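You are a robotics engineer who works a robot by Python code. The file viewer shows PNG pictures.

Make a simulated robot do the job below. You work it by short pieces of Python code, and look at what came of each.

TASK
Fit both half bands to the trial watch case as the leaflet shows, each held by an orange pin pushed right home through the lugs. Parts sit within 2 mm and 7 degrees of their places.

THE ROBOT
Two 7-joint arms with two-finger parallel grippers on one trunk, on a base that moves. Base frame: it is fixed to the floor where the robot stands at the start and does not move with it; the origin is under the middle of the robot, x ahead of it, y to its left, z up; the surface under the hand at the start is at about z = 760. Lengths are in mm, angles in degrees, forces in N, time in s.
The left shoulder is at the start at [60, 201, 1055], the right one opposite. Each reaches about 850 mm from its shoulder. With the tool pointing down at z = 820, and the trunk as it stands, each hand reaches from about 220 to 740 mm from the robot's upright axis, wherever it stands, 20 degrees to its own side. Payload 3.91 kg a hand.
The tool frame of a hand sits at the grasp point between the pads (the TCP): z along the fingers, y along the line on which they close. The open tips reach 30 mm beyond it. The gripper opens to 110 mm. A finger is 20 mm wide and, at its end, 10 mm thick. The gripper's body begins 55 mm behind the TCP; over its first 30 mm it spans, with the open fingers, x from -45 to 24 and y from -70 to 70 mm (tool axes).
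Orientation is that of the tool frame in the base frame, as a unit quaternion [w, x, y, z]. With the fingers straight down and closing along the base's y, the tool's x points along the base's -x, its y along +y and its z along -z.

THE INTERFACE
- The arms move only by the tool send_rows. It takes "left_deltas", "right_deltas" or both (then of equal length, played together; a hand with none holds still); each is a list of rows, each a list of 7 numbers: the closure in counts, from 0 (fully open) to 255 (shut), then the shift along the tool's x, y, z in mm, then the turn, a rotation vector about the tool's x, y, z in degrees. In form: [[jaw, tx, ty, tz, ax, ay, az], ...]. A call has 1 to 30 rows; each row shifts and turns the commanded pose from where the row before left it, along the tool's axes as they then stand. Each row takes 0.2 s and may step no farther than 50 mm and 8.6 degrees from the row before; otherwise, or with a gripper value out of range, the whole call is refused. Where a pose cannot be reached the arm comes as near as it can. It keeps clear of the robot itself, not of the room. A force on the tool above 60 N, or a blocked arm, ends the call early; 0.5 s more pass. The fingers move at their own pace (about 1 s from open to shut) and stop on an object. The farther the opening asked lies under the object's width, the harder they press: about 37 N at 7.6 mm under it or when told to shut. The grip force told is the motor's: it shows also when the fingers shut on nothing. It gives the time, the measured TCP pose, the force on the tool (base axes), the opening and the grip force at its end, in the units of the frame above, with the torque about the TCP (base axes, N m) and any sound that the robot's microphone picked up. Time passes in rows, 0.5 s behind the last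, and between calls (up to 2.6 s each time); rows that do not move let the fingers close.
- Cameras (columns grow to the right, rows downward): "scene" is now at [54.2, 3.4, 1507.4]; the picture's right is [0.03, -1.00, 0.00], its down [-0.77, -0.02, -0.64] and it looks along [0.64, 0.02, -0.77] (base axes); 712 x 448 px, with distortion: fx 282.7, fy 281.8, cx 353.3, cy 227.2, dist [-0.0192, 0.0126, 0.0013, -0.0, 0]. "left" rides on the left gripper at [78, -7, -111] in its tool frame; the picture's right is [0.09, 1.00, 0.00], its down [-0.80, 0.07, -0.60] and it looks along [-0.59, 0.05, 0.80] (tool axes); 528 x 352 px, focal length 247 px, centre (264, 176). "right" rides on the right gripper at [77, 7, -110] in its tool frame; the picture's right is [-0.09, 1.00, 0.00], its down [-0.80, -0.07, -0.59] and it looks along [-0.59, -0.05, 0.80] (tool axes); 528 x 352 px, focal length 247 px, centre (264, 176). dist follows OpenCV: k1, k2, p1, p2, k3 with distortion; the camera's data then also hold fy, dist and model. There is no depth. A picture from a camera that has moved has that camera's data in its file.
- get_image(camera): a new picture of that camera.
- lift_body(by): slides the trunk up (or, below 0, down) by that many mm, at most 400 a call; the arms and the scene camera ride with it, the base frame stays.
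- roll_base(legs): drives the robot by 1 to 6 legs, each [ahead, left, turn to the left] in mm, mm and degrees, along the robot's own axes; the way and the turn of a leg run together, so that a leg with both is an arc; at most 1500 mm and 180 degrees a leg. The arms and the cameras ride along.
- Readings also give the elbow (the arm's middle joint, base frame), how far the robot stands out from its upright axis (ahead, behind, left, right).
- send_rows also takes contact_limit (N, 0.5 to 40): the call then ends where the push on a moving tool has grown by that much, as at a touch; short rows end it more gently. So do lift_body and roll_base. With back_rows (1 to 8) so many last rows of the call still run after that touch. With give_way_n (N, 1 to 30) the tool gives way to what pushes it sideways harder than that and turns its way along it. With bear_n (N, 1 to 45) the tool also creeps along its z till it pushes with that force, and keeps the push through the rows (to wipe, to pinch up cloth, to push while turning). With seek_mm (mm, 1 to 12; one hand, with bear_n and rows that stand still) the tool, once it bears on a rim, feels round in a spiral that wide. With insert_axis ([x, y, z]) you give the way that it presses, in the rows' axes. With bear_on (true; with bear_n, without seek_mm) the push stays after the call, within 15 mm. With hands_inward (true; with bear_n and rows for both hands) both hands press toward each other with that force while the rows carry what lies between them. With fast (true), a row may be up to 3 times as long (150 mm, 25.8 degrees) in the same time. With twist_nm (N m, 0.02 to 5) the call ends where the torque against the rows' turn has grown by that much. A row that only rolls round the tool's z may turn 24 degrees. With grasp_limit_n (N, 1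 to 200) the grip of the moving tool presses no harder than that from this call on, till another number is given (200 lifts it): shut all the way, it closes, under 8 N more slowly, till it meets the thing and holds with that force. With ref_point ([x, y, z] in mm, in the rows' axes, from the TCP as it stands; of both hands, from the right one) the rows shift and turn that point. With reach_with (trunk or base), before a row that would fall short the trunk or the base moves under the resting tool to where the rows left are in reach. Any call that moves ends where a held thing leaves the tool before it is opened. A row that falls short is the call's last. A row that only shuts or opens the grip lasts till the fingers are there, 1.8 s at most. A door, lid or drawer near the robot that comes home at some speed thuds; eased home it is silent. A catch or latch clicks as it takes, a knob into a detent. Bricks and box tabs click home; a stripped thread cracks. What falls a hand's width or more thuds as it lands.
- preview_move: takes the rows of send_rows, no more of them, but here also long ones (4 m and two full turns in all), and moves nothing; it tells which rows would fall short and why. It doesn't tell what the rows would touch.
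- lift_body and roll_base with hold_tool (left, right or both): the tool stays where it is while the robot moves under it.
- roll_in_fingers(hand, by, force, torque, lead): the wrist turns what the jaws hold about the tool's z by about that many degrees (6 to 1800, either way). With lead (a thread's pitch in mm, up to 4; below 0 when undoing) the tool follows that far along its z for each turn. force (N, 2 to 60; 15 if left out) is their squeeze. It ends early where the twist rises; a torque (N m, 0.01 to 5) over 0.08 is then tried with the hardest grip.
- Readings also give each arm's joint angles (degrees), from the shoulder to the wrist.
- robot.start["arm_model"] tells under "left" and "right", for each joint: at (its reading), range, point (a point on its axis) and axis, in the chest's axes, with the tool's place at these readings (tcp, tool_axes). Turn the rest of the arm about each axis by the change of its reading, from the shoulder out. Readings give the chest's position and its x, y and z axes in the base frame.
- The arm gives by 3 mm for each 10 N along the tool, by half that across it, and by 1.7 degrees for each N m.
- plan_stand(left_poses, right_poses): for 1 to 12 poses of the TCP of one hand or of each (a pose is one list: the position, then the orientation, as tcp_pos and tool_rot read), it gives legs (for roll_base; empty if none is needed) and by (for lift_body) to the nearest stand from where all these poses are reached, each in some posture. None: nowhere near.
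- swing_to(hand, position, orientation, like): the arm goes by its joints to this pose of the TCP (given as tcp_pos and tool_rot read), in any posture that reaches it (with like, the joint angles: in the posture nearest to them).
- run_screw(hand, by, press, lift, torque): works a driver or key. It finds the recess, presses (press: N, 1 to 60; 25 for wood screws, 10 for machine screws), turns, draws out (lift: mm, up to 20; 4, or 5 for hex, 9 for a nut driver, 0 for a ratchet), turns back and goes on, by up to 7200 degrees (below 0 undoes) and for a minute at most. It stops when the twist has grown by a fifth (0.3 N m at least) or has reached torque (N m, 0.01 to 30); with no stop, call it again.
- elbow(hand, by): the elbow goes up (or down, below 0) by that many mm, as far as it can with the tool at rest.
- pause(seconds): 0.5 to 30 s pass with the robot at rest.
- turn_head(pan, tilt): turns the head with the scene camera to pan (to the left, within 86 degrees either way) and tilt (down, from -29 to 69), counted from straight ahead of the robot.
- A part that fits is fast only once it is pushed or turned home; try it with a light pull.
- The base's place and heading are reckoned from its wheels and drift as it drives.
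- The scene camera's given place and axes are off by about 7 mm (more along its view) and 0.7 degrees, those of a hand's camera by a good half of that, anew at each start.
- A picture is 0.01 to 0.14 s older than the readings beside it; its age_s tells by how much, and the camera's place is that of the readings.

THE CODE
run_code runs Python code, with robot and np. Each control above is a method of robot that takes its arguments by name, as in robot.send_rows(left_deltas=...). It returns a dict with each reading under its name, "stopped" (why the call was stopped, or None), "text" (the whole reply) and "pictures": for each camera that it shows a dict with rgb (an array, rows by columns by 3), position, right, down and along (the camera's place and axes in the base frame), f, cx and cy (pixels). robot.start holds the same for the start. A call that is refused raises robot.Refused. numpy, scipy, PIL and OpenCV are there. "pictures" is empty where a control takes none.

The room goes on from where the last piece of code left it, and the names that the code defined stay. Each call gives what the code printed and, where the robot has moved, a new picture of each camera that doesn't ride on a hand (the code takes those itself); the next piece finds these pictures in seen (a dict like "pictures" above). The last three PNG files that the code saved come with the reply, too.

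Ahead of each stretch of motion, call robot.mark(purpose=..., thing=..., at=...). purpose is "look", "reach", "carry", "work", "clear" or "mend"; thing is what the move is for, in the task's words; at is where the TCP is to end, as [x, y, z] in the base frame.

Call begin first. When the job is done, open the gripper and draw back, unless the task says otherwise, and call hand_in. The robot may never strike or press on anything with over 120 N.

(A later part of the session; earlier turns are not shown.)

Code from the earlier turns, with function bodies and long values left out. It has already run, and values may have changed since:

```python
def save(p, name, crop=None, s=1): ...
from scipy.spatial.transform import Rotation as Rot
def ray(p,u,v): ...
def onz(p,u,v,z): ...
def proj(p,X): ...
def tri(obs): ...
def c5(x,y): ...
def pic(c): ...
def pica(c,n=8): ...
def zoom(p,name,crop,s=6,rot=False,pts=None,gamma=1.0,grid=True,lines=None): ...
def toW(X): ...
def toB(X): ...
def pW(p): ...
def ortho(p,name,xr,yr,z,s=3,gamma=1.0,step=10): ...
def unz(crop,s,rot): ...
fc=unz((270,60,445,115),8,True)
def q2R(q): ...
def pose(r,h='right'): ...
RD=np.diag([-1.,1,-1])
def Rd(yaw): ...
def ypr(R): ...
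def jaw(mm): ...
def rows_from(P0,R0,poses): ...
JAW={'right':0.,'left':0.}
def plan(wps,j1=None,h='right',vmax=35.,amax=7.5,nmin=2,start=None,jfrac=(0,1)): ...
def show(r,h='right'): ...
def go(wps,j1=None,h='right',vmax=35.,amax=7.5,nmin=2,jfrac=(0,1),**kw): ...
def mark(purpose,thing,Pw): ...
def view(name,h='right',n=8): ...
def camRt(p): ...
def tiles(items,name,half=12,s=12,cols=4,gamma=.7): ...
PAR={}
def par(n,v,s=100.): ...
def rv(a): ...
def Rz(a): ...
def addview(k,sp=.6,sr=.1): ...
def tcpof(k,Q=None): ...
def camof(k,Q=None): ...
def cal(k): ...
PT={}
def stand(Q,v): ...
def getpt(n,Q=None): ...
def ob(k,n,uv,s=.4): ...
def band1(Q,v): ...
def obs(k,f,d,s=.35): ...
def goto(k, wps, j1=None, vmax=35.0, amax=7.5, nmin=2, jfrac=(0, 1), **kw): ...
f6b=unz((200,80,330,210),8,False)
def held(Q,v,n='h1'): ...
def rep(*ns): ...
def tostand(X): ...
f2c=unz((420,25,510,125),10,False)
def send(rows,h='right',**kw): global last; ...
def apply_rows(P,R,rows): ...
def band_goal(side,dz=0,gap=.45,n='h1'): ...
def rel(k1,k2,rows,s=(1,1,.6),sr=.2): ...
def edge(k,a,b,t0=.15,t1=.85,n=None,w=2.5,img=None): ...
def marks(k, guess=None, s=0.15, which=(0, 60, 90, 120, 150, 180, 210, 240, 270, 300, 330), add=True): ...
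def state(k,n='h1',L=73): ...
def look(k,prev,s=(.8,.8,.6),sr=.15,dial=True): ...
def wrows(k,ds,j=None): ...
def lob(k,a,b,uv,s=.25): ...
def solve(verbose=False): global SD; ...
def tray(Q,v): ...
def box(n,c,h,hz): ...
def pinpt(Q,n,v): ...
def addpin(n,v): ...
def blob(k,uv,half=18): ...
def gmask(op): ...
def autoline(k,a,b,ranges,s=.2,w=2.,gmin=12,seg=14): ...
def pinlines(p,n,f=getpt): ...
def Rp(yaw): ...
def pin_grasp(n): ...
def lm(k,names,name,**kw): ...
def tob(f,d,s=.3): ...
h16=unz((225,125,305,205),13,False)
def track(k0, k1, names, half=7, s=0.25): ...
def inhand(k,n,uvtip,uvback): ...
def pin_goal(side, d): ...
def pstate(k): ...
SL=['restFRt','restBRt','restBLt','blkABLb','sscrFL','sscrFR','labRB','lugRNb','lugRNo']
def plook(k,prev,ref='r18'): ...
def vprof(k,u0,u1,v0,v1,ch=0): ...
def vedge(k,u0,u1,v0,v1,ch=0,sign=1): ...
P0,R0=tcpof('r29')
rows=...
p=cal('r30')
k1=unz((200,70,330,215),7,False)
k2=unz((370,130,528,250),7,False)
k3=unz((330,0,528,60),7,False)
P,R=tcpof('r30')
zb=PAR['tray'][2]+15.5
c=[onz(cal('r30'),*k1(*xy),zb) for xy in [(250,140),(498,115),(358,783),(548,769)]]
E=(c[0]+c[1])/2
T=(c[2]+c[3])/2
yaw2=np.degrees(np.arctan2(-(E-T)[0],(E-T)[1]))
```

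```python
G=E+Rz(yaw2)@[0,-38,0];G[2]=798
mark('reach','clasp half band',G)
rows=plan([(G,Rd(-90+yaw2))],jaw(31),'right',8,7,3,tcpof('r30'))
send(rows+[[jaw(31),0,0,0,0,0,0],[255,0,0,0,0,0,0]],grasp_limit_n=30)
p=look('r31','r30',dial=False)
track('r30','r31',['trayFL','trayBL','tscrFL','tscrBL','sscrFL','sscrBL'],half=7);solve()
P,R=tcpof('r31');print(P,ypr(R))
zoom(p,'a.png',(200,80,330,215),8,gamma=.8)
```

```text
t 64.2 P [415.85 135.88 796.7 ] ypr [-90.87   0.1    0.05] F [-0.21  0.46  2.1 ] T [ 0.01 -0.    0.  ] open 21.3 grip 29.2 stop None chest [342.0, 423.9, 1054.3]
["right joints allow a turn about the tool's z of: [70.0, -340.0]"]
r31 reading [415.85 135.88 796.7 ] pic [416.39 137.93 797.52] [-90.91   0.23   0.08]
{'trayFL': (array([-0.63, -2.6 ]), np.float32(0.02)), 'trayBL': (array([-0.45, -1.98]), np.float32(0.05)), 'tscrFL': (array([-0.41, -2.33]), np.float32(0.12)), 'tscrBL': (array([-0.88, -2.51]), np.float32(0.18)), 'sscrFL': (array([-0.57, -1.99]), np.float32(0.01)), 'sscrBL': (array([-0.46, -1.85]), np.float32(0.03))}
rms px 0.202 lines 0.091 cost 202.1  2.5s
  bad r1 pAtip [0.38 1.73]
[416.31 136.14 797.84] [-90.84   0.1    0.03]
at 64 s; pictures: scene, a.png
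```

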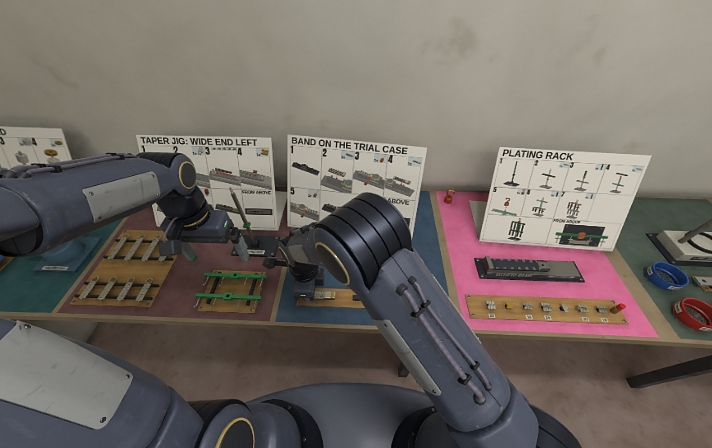

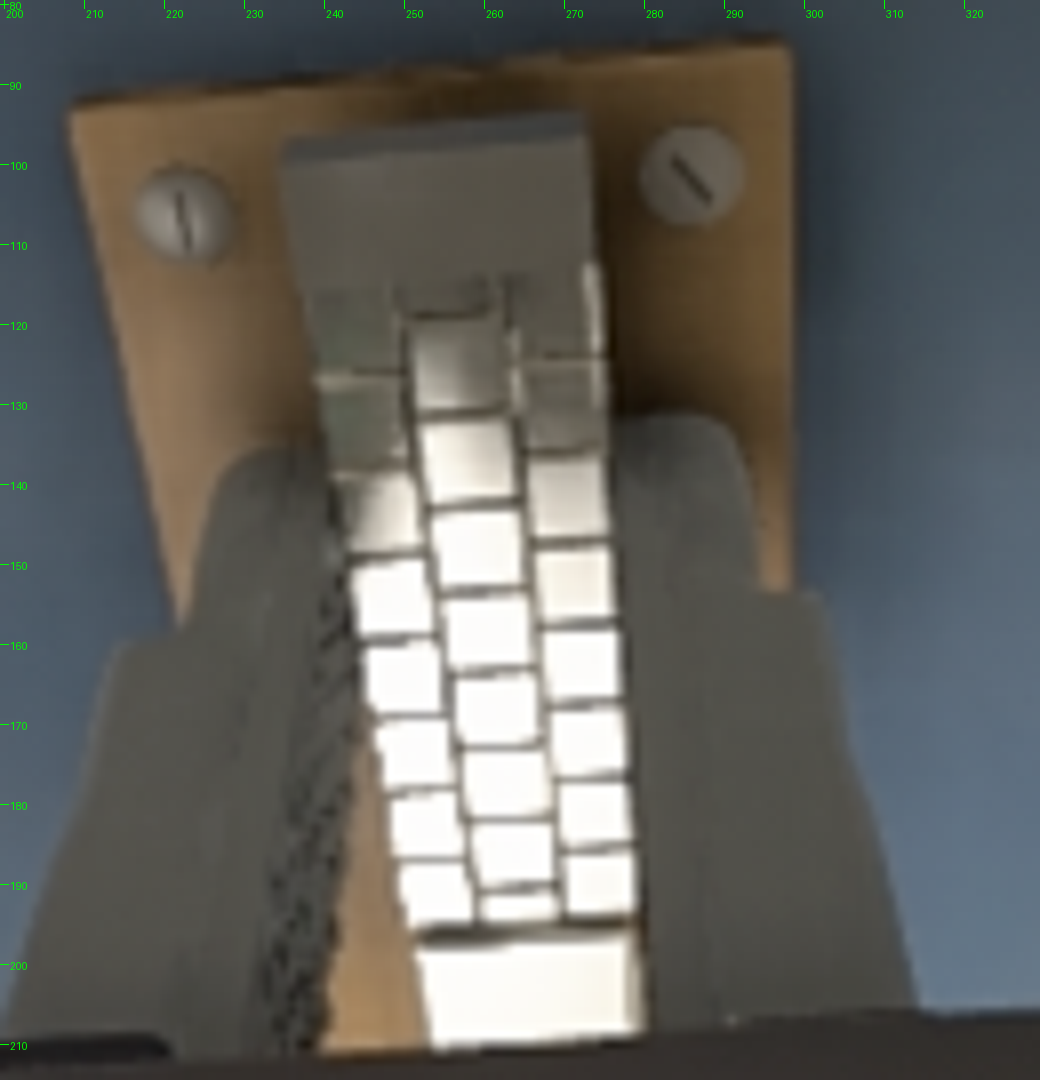

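```python
k4=unz((200,80,330,215),8,False)
z2=tcpof('r31')[0][2]-tcpof('r6')[0][2]+PAR['h1'][2]-2.0;print(z2)
c=[onz(cal('tool'),*k4(*xy),z2) for xy in [(279,168),(587,136),(408,931),(637,912)]]
E2=(c[0]+c[1])/2;T2=(c[2]+c[3])/2;print(E2,T2,np.linalg.norm(c[0]-c[1]))
c1=[onz(cal('tool'),*f6b(*xy),PAR['h1'][2]-2) for xy in [(276,177),(587,148),(406,933),(636,915)]]
E1=(c1[0]+c1[1])/2;T1=(c1[2]+c1[3])/2;print(E1,T1)
def bstate(k,E,T):
    P,R=tcpof(k);print(k,P,ypr(R),'end',tostand(P+R@E),'tail',tostand(P+R@T))
for k in ('r10','r11','r12'): bstate(k,E1,T1)
def goal2(dz):
    R=Rd(-90+PAR['st'][3]);return stand(PAR,[0,-21.95,4.3+dz])-R@E2,R
Pg,Rg=goal2(0);print(Pg)
P0,R0=tcpof('r31')
mark('carry','clasp half band',Pg)
goto('r31',[(P0+[0,0,26],R0),([470,30,850],Rg),(Pg+[-6,0,30],Rg),(Pg+[0,-.5,12],Rg)],vmax=20)
p=look('r32','r31',(1.5,1.5,1),.3);bstate('r32',E2,T2)
zoom(p,'a.png',(170,0,330,130),8,gamma=.7)
zoom(p,'b.png',(200,80,330,215),8,gamma=.7)
```

```text
20.356732932611568
[37.09 -0.04 20.36] [-34.4    0.23  20.36] 21.792283463232206
[36.57 -0.18 19.76] [-34.17   0.12  19.76]
r10 [548.3   50.64 822.56] [89.24  0.51  0.35] end [-0.91 21.83 11.68] tail [-1.27 92.56 12.11]
r11 [549.27  50.4  821.19] [89.23  0.48  0.32] end [ 0.06 21.58 10.33] tail [-0.29 92.32 10.72]
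r12 [549.42  51.12 815.21] [89.23  0.5   0.33] end [ 0.19 22.31  4.35] tail [-0.16 93.05  4.75]
[547.61 -66.68 815.56]
t 67.8 P [548.77 -70.38 827.1 ] ypr [-90.77  -0.1   -0.05] F [-0.03 -0.64 -0.4 ] T [ 0.05  0.01 -0.02] open 21.3 grip 29.3 stop None chest [342.6, 424.8, 1055.0]
["right joints allow a turn about the tool's z of: [100.0, -310.0]"]
r32 reading [548.77 -70.38 827.1 ] pic [548.85 -68.91 826.85] [-90.84  -0.09   0.1 ]
shift [-1.5  2. ]
rms px 0.200 lines 0.091 cost 210.4  3.2s
  bad r1 m120 [ 0.8  -0.61]
  bad r1 pAtip [0.38 1.73]
r32 [549.45 -68.73 826.47] [-90.86  -0.1    0.  ] end [  2.07 -23.93  15.13] tail [  2.33 -95.42  15.12]
at 68 s; pictures: scene, a.png, b.png
```

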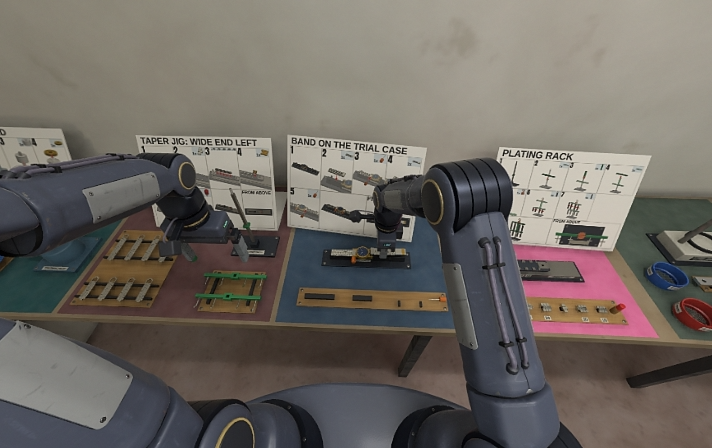

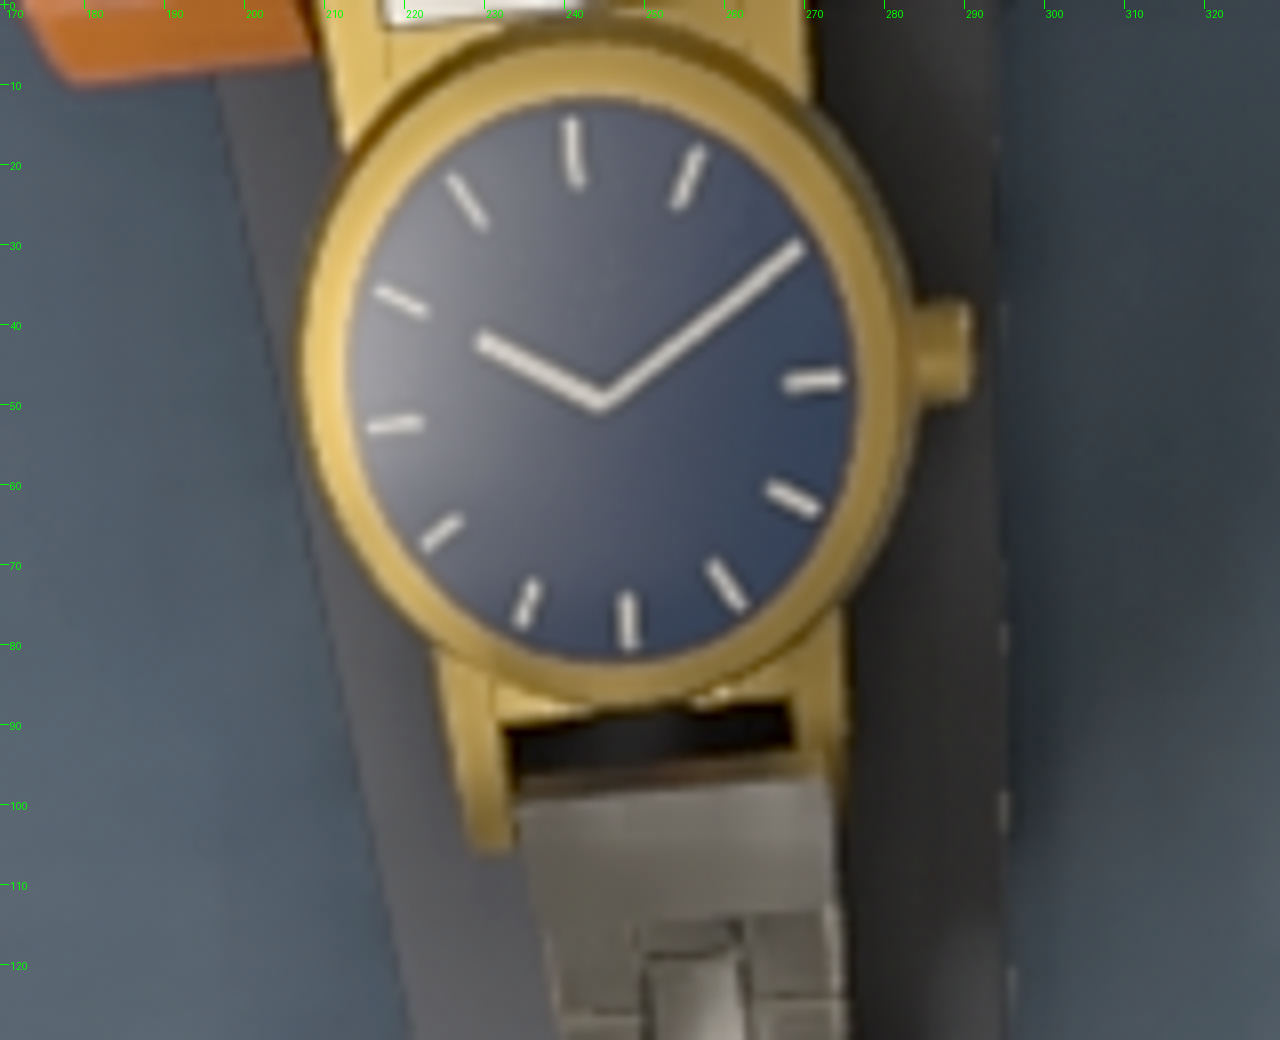

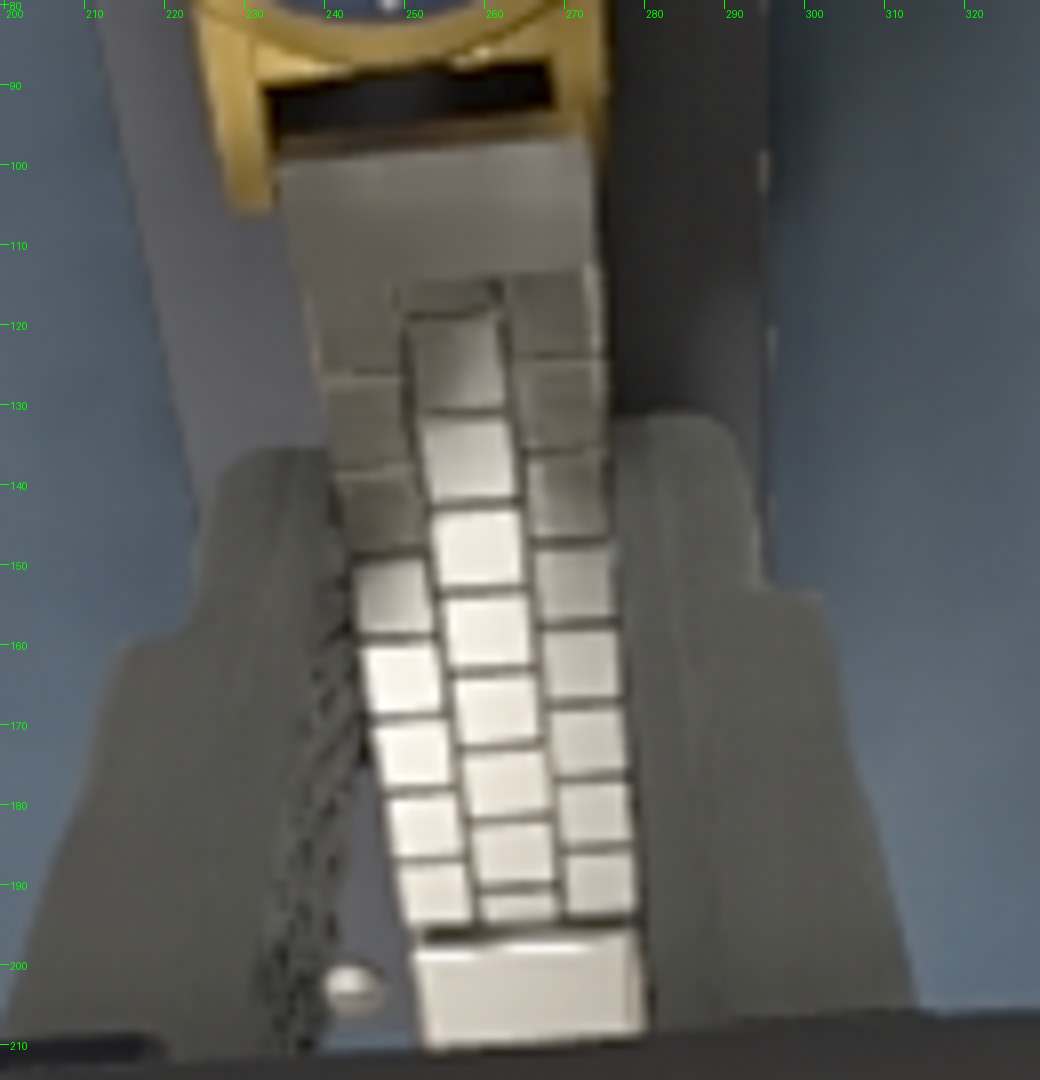

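```python
c=[onz(cal('tool'),*k4(*xy),z2) for xy in [(276,165),(587,136)]];E2=(c[0]+c[1])/2;print(E2)
send(wrows('r32',[[-.6,.5,-1],[-.5,.4,-1],[-.3,.3,-.7],[0,0,-.3]]),contact_limit=2.5)
p=look('r33','r32');bstate('r33',E2,T2)
zoom(p,'a.png',(215,70,295,130),14,gamma=.7)
```

```text
[37.24 -0.09 20.36]
t 68.9 P [547.14 -66.25 824.7 ] ypr [-90.87  -0.1   -0.05] F [ 0.75  0.67 -1.1 ] T [ 0.02 -0.01  0.02] open 21.3 grip 29.5 stop None chest [342.4, 424.9, 1055.0]
["right joints allow a turn about the tool's z of: [100.0, -310.0]"]
r33 reading [547.14 -66.25 824.7 ] pic [546.19 -66.79 824.07] [-90.89  -0.2    0.07]
shift [-2.5  0. ]
rms px 0.198 lines 0.091 cost 218.2  4.2s
  bad r1 m120 [ 0.8  -0.61]
  bad r1 pAtip [0.38 1.73]
r33 [547.63 -66.66 824.43] [-90.87  -0.16   0.04] end [  0.29 -21.72  13.03] tail [  0.6  -93.36  12.98]
at 69 s; pictures: scene, a.png
```

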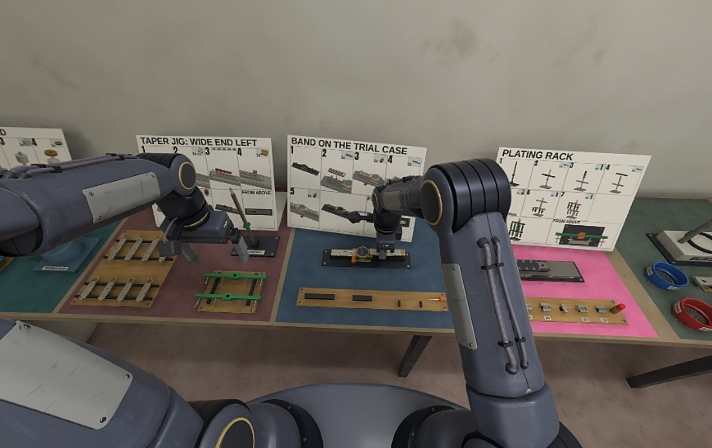

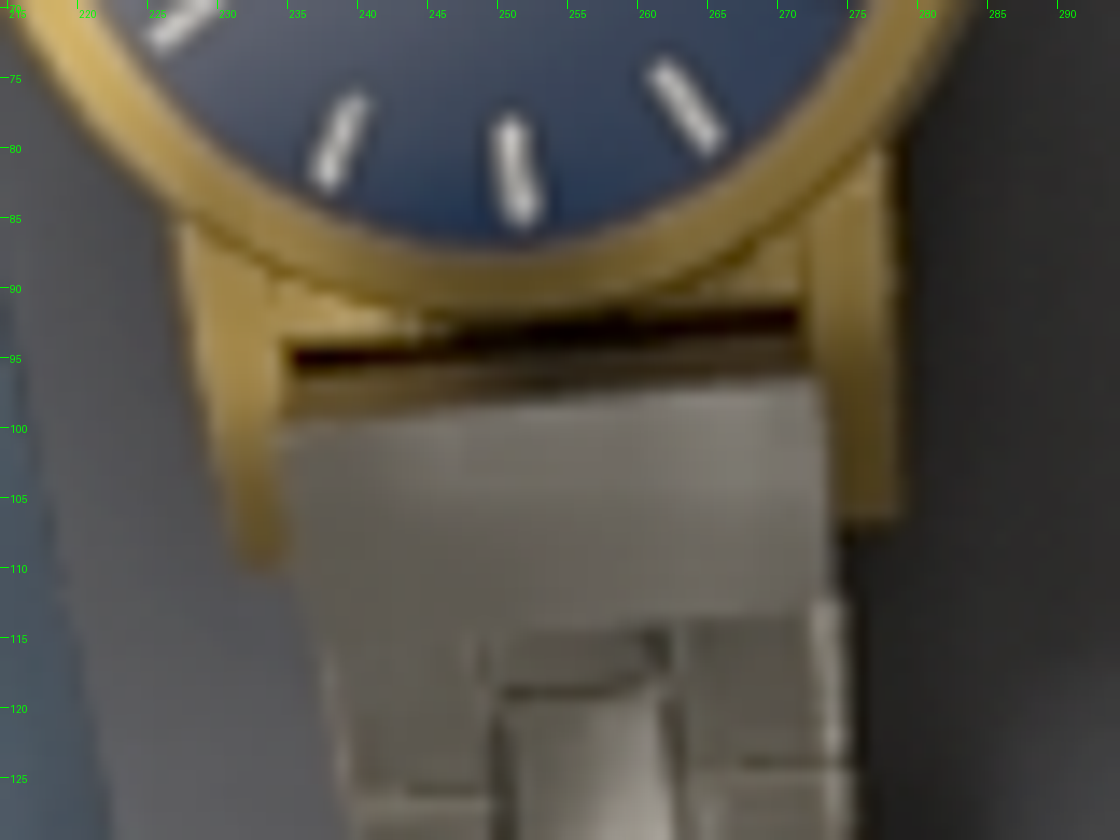

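```python
send(wrows('r33',[[-.25,-.15,-.4],[-.05,0,-.6],[0,0,-.6]]+[[0,0,-.8]]*12),contact_limit=2.5)
p=look('r34','r33');bstate('r34',E2,T2)
zoom(p,'a.png',(215,70,295,130),14,gamma=.7)
zoom(p,'b.png',(200,80,330,215),8,gamma=.7)
```

```text
t 72.2 P [546.71 -68.05 815.9 ] ypr [-90.77  -0.1   -0.05] F [ 0.29  0.46 -0.2 ] T [ 0.01 -0.06  0.  ] open 21.3 grip 28.8 stop stopped in row 14 (right hand): the force on the tool changed by as much as was asked; the commanded pose now lies on the row's line, as far along as the tool got chest [342.4, 424.9, 1055.0]
["right joints allow a turn about the tool's z of: [100.0, -310.0]", "stopped in row 14 (right hand): the force on the tool changed by as much as was asked; the commanded pose now lies on the row's line, as far along as the tool got"]
r34 reading [546.71 -68.05 815.9 ] pic [547.05 -67.9  815.96] [-90.77  -0.14   0.09]
shift [-0.5  2. ]
rms px 0.197 lines 0.091 cost 223.8  3.6s
  bad r1 m120 [ 0.8  -0.61]
  bad r1 pAtip [0.38 1.73]
r34 [547.19 -67.28 815.74] [-90.84  -0.13   0.04] end [ -0.16 -22.32   4.37] tail [  0.2  -93.95   4.31]
at 72 s; pictures: scene, a.png, b.png
```

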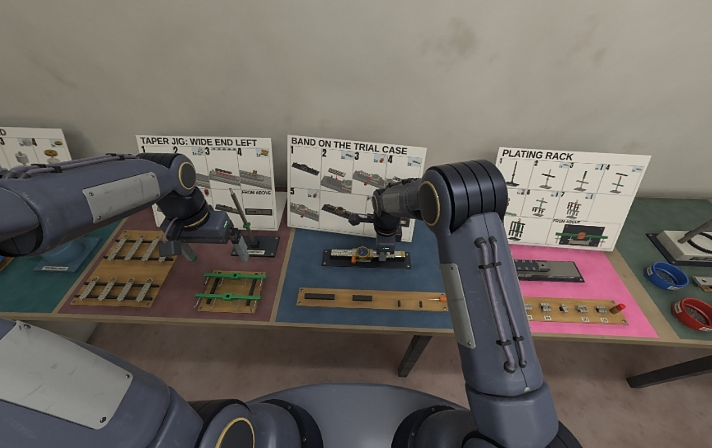

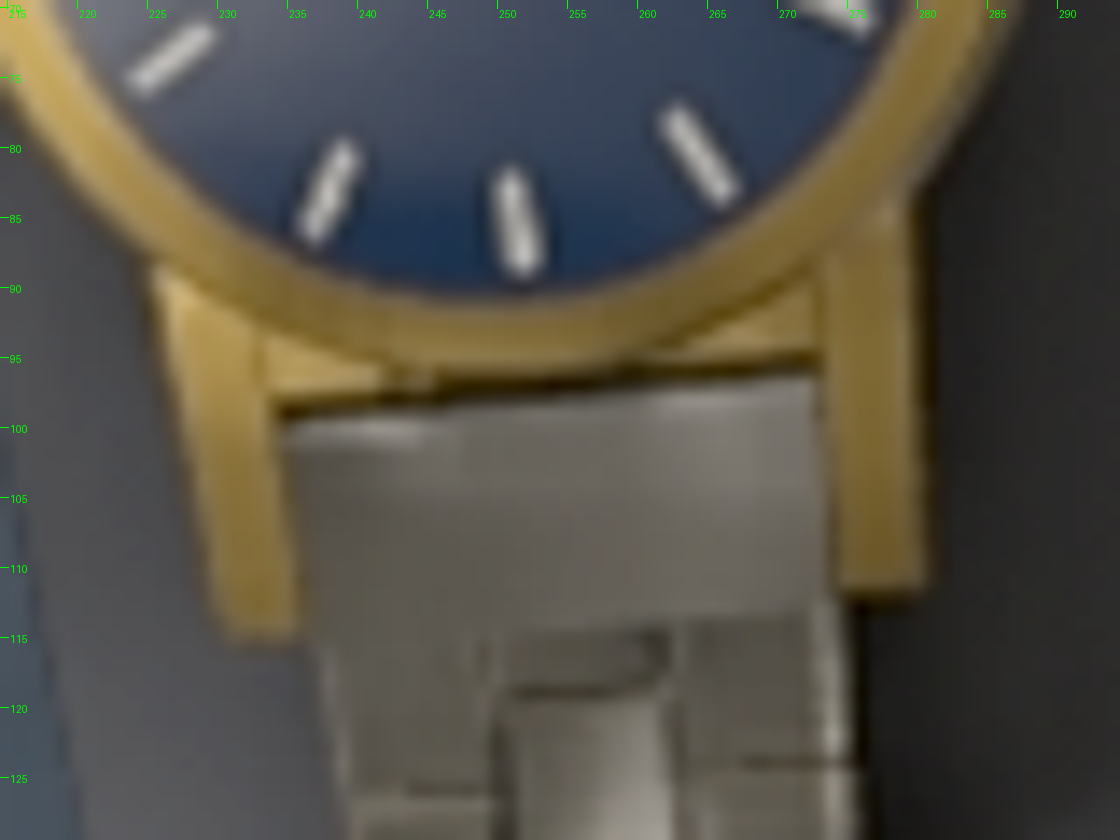

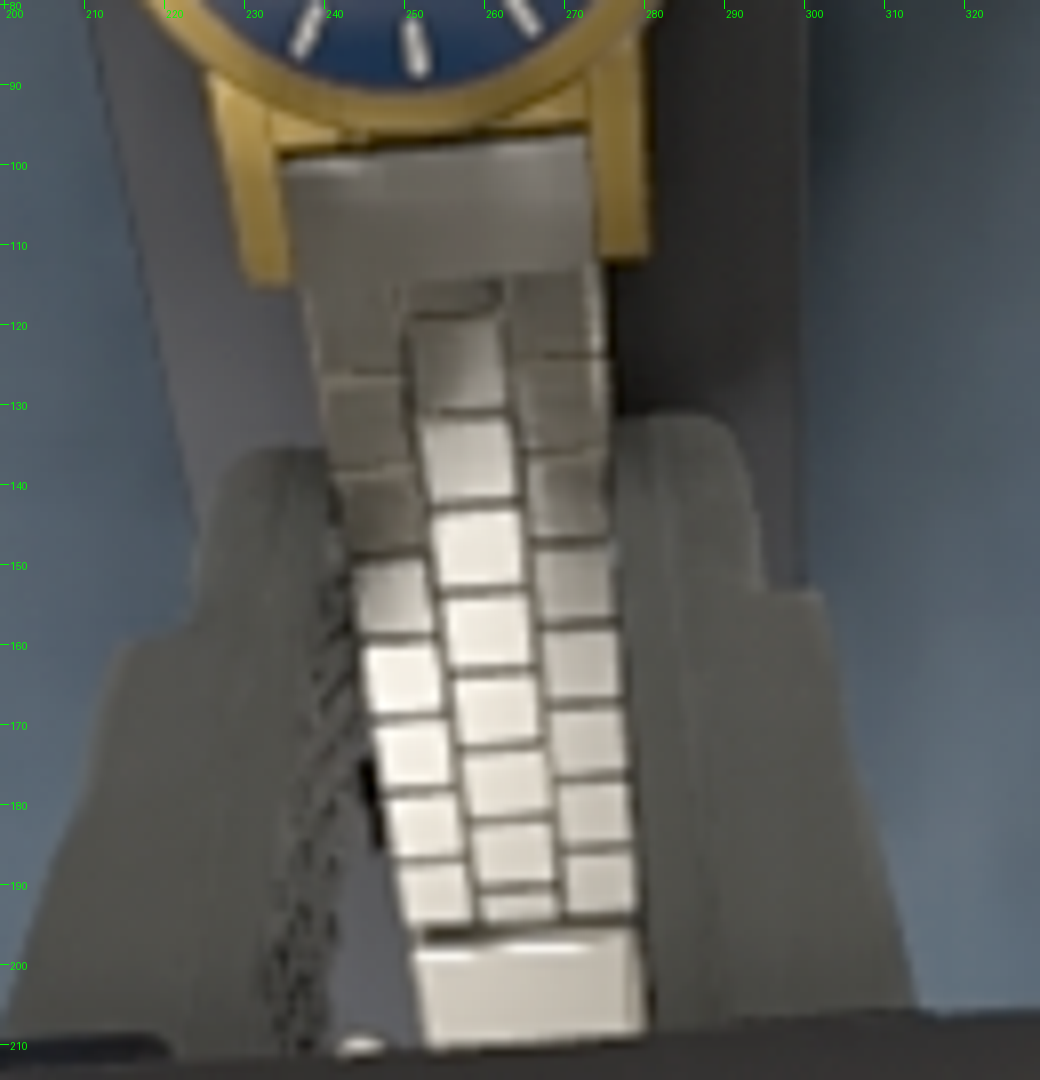

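```python
send(wrows('r34',[[0,.45,-.3],[0,0,0]]))
P0,R0=tcpof('r34');P0=P0+[0,.45,-.3]
mark('clear','clasp half band',P0+[0,0,24])
send([[jaw(32),0,0,0,0,0,0]])
p=view('r35');zoom(p,'a.png',(200,80,330,215),8,gamma=.7)
Pg,Rg=pin_grasp('pB');Pg=Pg+[0,0,.3];print(Pg,PAR['pB'],getpt('tscrBR'),getpt('tscrFR'))
rows=plan([(P0+[0,0,24],R0),([480,-165,848],Rz(0)@rv([0,-5,0])@RD),(Pg+[0,0,24],Rg),(Pg+[0,0,4],Rg)],jaw(22),'right',12,8.3,2,(P0,R0),(.3,1))
print(len(rows),robot.preview_move(right_deltas=rows)['text'])
print([apply_rows(P0,R0,rows[:i+1])[0].round(1) for i in [0,1,2,3]+list(range(len(rows)-5,len(rows)))])
```

```text
t 72.7 P [546.66 -67.47 816.1 ] ypr [-90.77  -0.1   -0.05] F [ 0.85 -0.49 -0.2 ] T [0.02 0.01 0.02] open 21.3 grip 29.0 stop None chest [342.4, 424.8, 1055.0]
["right joints allow a turn about the tool's z of: [100.0, -310.0]"]
t 73.5 P [546.53 -67.81 816.4 ] ypr [-90.77   0.    -0.  ] F [ 0.12 -0.16  0.  ] T [-0.02 -0.    0.02] open 32.1 grip 0.0 stop None chest [342.4, 424.9, 1055.0]
["right joints allow a turn about the tool's z of: [100.0, -310.0]"]
[ 414.69 -243.77  794.96] [ 413.93 -223.88  768.65   92.19   -0.01] [ 428.04 -235.09  765.36] [ 389.54 -235.56  763.16]
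27 every row is in reach
[array([547.2, -66.8, 822.8]), array([547.2, -66.8, 836.3]), array([546.9, -67.2, 840.3]), array([544.9, -70.3, 841.9]), array([ 417.8, -240.2,  827.4]), array([ 415.3, -243. ,  822.9]), array([ 414.7, -243.8,  817.8]), array([ 414.7, -243.8,  805.9]), array([ 414.7, -243.8,  799. ])]
at 74 s; pictures: scene, a.png
```

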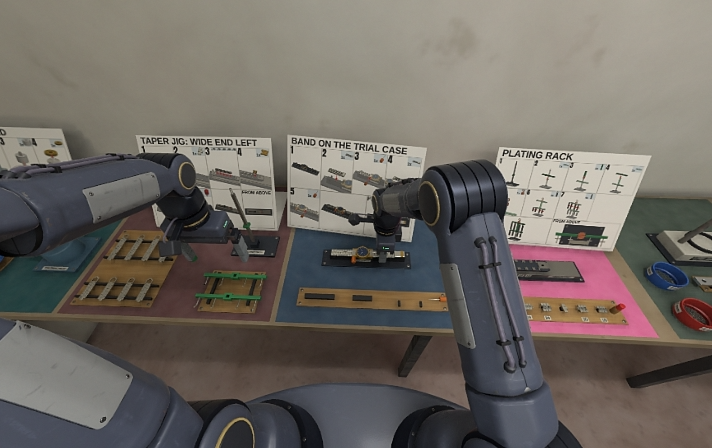

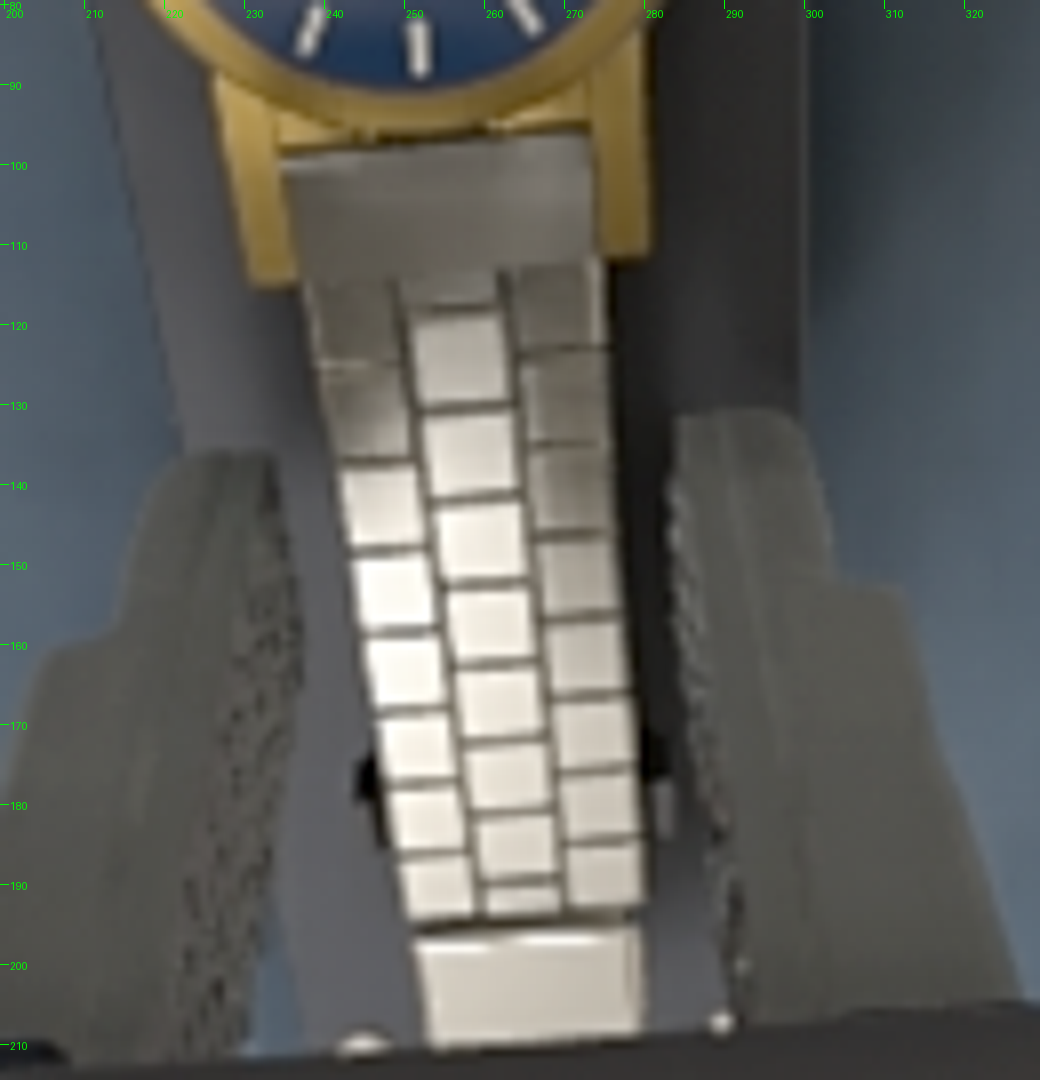

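```python
mark('reach','orange pin',Pg)
rows=plan([(P0+[0,0,24],R0),([480,-165,848],Rz(0)@rv([0,-5,0])@RD),(Pg+[0,0,24],Rg),(Pg+[0,0,12],Rg)],jaw(22),'right',11,8.3,2,(P0,R0),(.3,1))
send(rows)
p=look('r36','r34',(2,2,1.2),.3,dial=False);p=cal('r36')
zoom(p,'a.png',(0,0,528,352),2,pts=proj(p,[getpt(n) for n in PT if not n.startswith(('f','b1','pA'))]),grid=False,gamma=.8)
zoom(p,'b.png',(200,110,320,215),10,gamma=.7)
fl36=lm('r36',['matFR','pinkFL','trayFR','trayBR','tscrFR','pscr','pscr2','sscrFR'],'c.png')
```

```text
t 79.9 P [ 415.27 -244.75  806.4 ] ypr [92.38  0.54  9.95] F [-0.01  0.36 -0.6 ] T [-0.05  0.    0.03] open 21.0 grip 0.0 stop None chest [340.7, 424.1, 1055.6]
["right joints allow a turn about the tool's z of: [330.0, -120.0]"]
r36 reading [ 415.27 -244.75  806.4 ] pic [ 415.27 -244.1   807.78] [92.21  0.47 10.05]
at 80 s; pictures: scene, a.png, b.png, c.png
```

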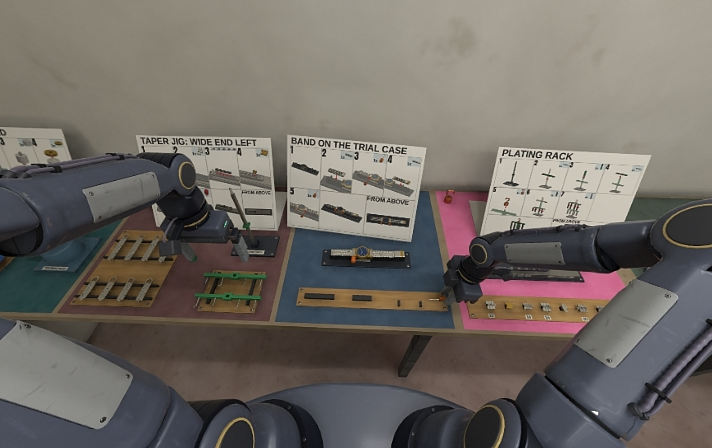

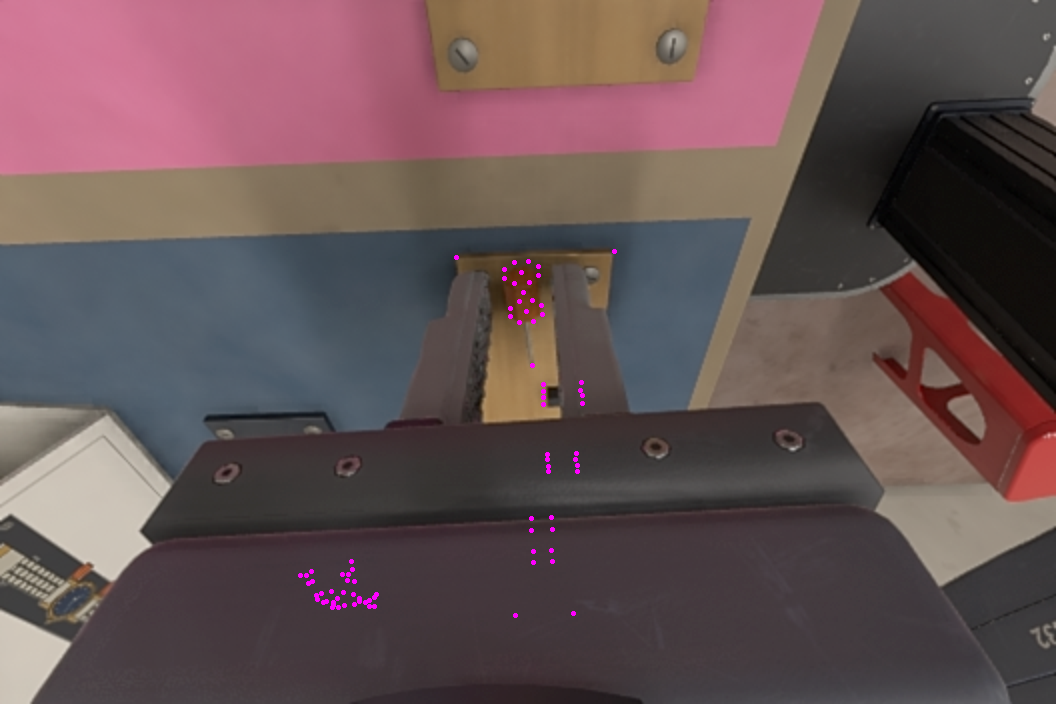

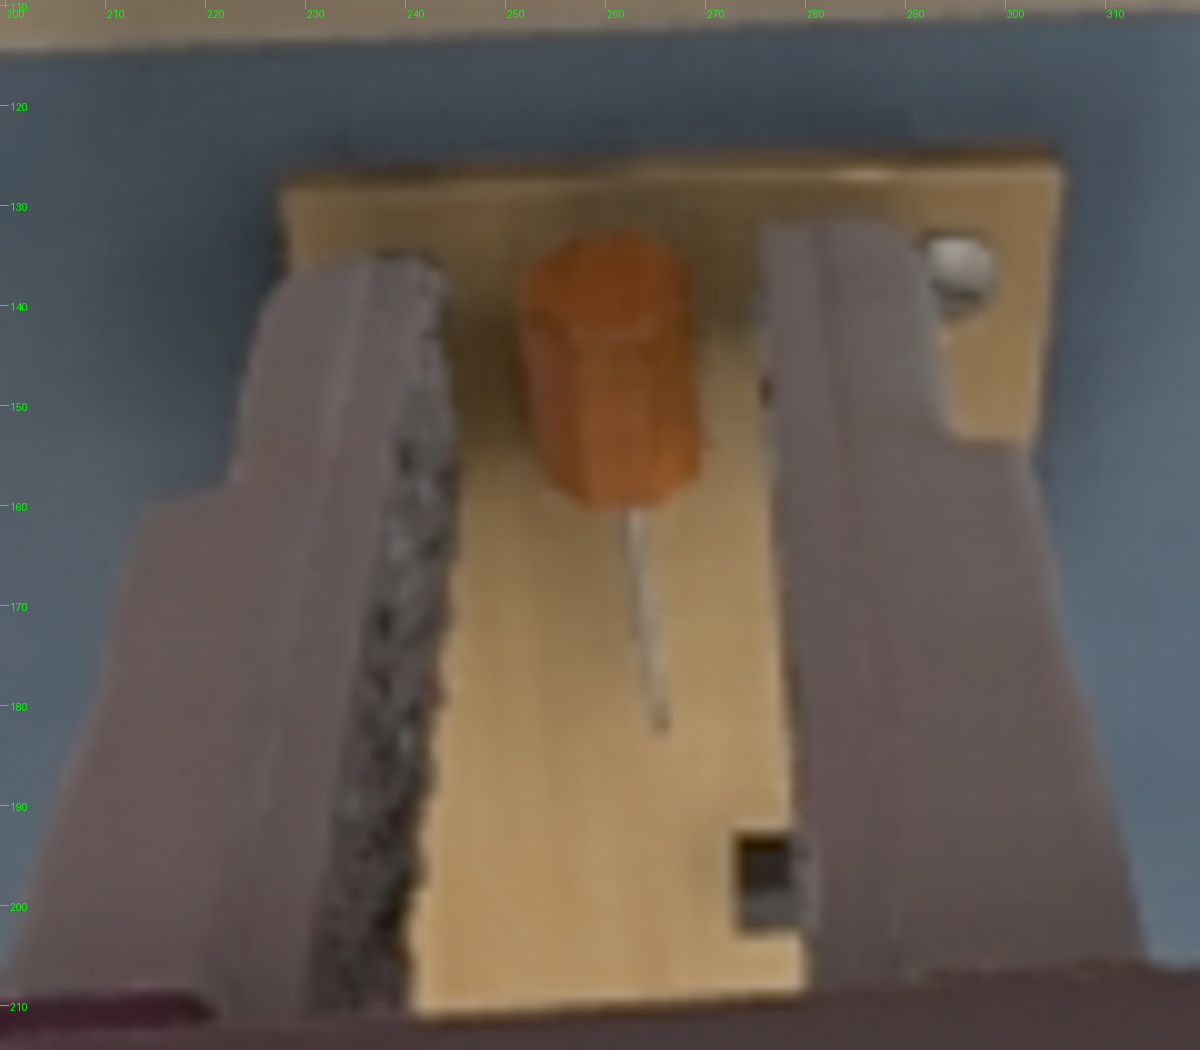

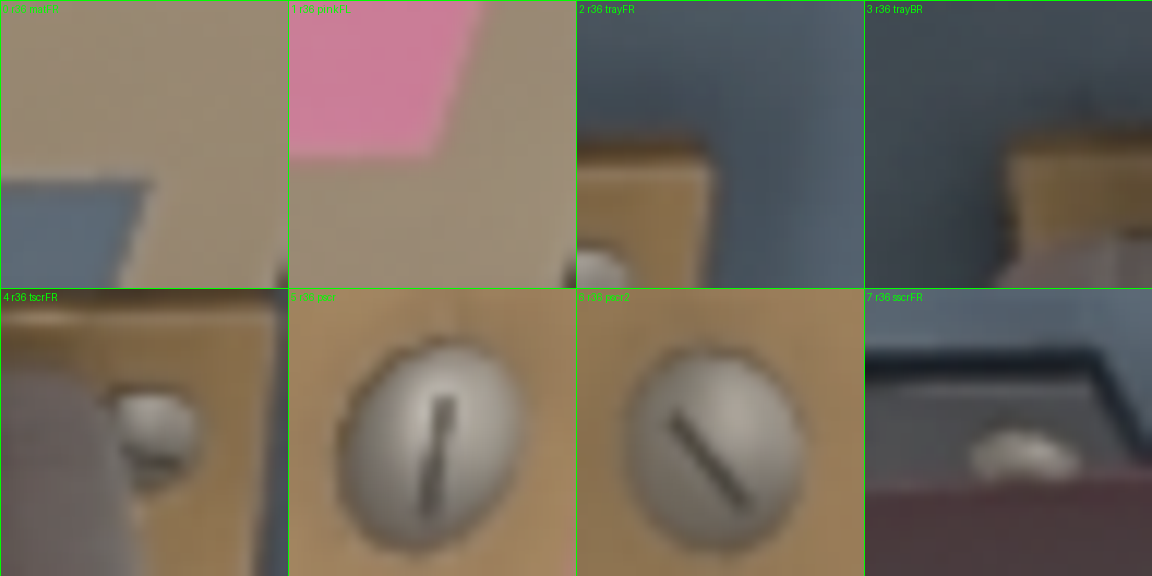

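```python
m1=unz((200,110,320,215),10,False)
tob(fl36,dict(matFR=(155,177),pinkFL=(434,155),trayFR=(715,163),trayBR=(1007,159),tscrFR=(148,438),pscr=(429,446),pscr2=(715,450)))
ob('r36','pBtip',m1(662,738),.45);ob('r36','pBback',m1(608,286),.4)
for xy in [(637,530),(648,620),(657,700)]: lob('r36','pBroot','pBtip',m1(*xy),.25)
solve();rep('pB','pA','pind','tray')
P,R=tcpof('r36');Pg,Rg=pin_grasp('pB');print(P,Pg,Rot.from_matrix(R.T@Rg).as_rotvec(degrees=True))
rows=plan([(Pg+[0,0,.4],Rg)],None,'right',3.5,4,2,(P,R))
send(rows,contact_limit=5)
p=look('r37','r36',dial=False)
TL2=['matFR','pinkFL','trayFR','pscr','pscr2']
track('r36','r37',TL2,half=8);solve()
P,R=tcpof('r37');print(P,P+R@[10,0,30])
for n in ('pBback','pBroot','pBtip'): print(n,R.T@(getpt(n)-P),(proj(cal('r37'),getpt(n))[0]+.5-[225,125])*13)
zoom(p,'a.png',(225,125,305,205),13,gamma=.6)
```

```text
rms px 0.196 lines 0.094 cost 228.5  2.5s
  bad r1 m120 [ 0.8  -0.62]
pB [ 413.71 -223.67  769.14   92.18    0.03] +- [0.49 0.53 1.02 0.3  0.14]
pA [ 403.27 -142.74  769.13   -1.13   -0.03] +- [0.49 0.37 1.02 0.27 0.15]
pind [30.38 17.71  6.  ] +- [0.31 0.41 0.1 ]
tray [412.69 -35.66 762.42  -0.86] +- [0.3  0.32 1.01 0.09]
[ 414.93 -244.49  806.83] [ 414.46 -243.56  794.72] [0.09 0.02 0.09]
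t 81.2 P [ 416.64 -242.89  795.9 ] ypr [92.27  0.53  9.95] F [-0.93 -0.43  0.9 ] T [0.04 0.01 0.01] open 20.9 grip 0.1 stop None chest [340.6, 424.1, 1055.7]
["right joints allow a turn about the tool's z of: [330.0, -120.0]"]
r37 reading [ 416.64 -242.89  795.9 ] pic [ 416.59 -242.5   794.48] [92.25  0.42  9.92]
{'matFR': (array([-1.55, -0.29]), np.float32(0.01)), 'pinkFL': (array([-1.86, -0.41]), np.float32(0.0)), 'trayFR': (array([-1.59, -0.57]), np.float32(0.07)), 'pscr': (array([-2.31,  0.02]), np.float32(0.03)), 'pscr2': (array([-1.99,  0.18]), np.float32(0.02))}
rms px 0.195 lines 0.095 cost 231.8  3.5s
  bad r1 m120 [ 0.8  -0.62]
[ 415.75 -242.66  795.27] [ 415.9  -247.31  763.99]
pBback [ 3.2   1.18 25.93] [478.26 280.32]
pBroot [-14.23   1.17  29.  ] [508.24 529.81]
pBtip [-44.14   1.15  34.28] [550.67 882.77]
at 81 s; pictures: scene, a.png
```

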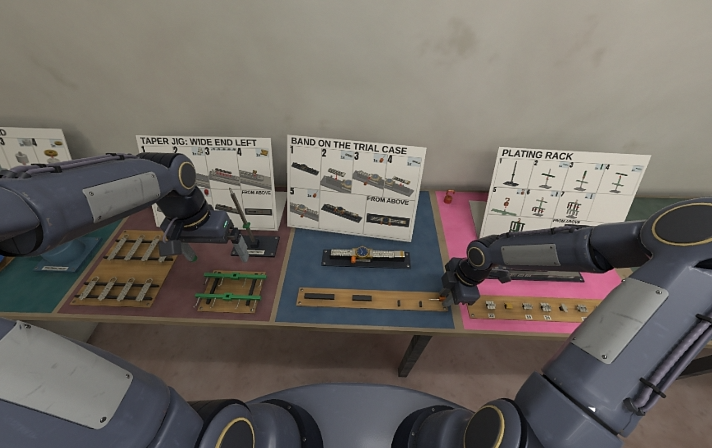

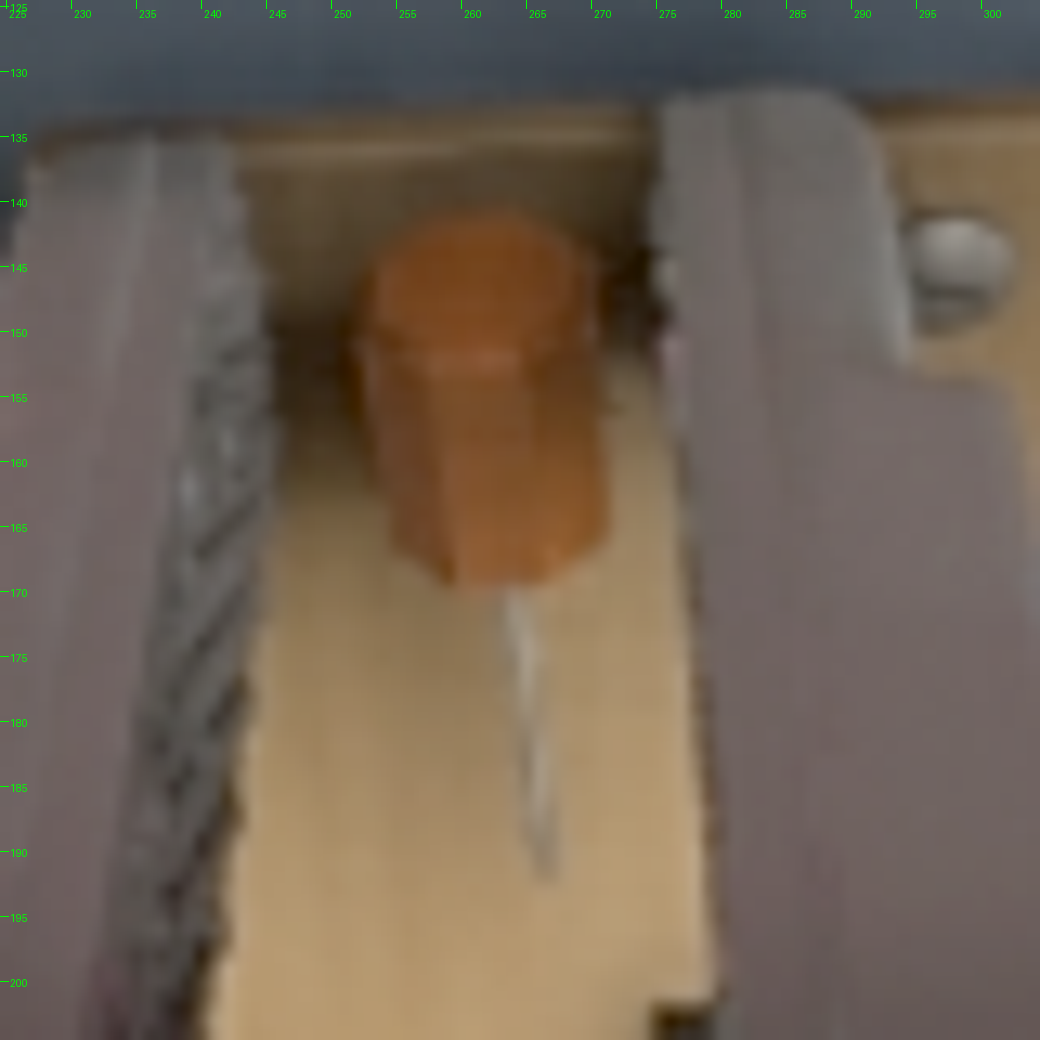

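```python
send([[JAW['right'],1.2,.9,.2,0,0,0],[255,0,0,0,0,0,0]],grasp_limit_n=40)
p=look('r38','r37',dial=False);track('r36','r38',TL2,half=8);solve()
P,R=tcpof('r38');print(P,P+R@[10,0,30])
for n in ('pBback','pBroot','pBtip'): print(n,R.T@(getpt(n)-P),(proj(cal('r38'),getpt(n))[0]+.5-[225,125])*13)
zoom(p,'a.png',(225,125,305,205),13,gamma=.6)
TIP,BACK=inhand('r17','pA',h16(531,897),h16(455,290));print(TIP,BACK)
for k in ('r21','r22','r23','r28'): pstate(k)
```

```text
t 82.0 P [ 414.59 -243.64  794.7 ] ypr [92.24  0.27  9.95] F [1.79 0.43 1.7 ] T [-0.01 -0.07 -0.01] open 10.6 grip 37.2 stop None chest [340.8, 424.1, 1055.7]
["right joints allow a turn about the tool's z of: [330.0, -120.0]"]
r38 reading [ 414.59 -243.64  794.7 ] pic [ 414.32 -241.96  794.48] [92.23  0.35  9.98]
{'matFR': (array([ 0.51, -0.45]), np.float32(0.01)), 'pinkFL': (array([ 0.45, -0.17]), np.float32(0.0)), 'trayFR': (array([ 0.72, -0.62]), np.float32(0.03)), 'pscr': (array([0.85, 0.24]), np.float32(0.02)), 'pscr2': (array([1.35, 0.27]), np.float32(0.03))}
rms px 0.194 lines 0.095 cost 233.6  2.9s
  bad r1 m120 [ 0.8  -0.61]
[ 414.9  -242.72  795.01] [ 415.1  -247.36  763.73]
pBback [ 3.13  0.43 25.7 ] [463.9 285.3]
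pBroot [-14.3    0.42  28.78] [494.92 534.5 ]
pBtip [-44.21   0.4   34.06] [538.8  886.94]
[-44.74  -0.13  33.79] [ 3.05 -0.03 25.43]
r21 [484.76  19.5  816.36] [ -1.05 -10.07  -0.2 ] tip [-13.89  25.95  -0.15] back [-62.41  26.21  -0.27] tip px [555.23 612.  ] holes px [ 565.4   600.93 -607.09  682.02]
r22 [487.94  20.33 817.88] [-1.28 -9.93 -0.35] tip [-10.79  26.58   1.26] back [-59.31  27.03   1.25] tip px [555.23 612.  ] holes px [ 544.33  532.54 -633.38  616.26]
r23 [507.27  19.95 817.54] [-1.17 -9.92 -0.34] tip [ 8.55 26.58  0.92] back [-39.97  26.94   0.91] tip px [555.23 612.  ] holes px [ 502.72  232.73 -765.2   326.12]
r28 [514.87  19.06 817.67] [-0.94 -9.57 -0.21] tip [15.99 26.03  0.73] back [-32.52  26.2    1.03] tip px [555.23 612.  ] holes px [ 501.61  100.93 -806.41  197.19]
at 82 s; pictures: scene, a.png
```

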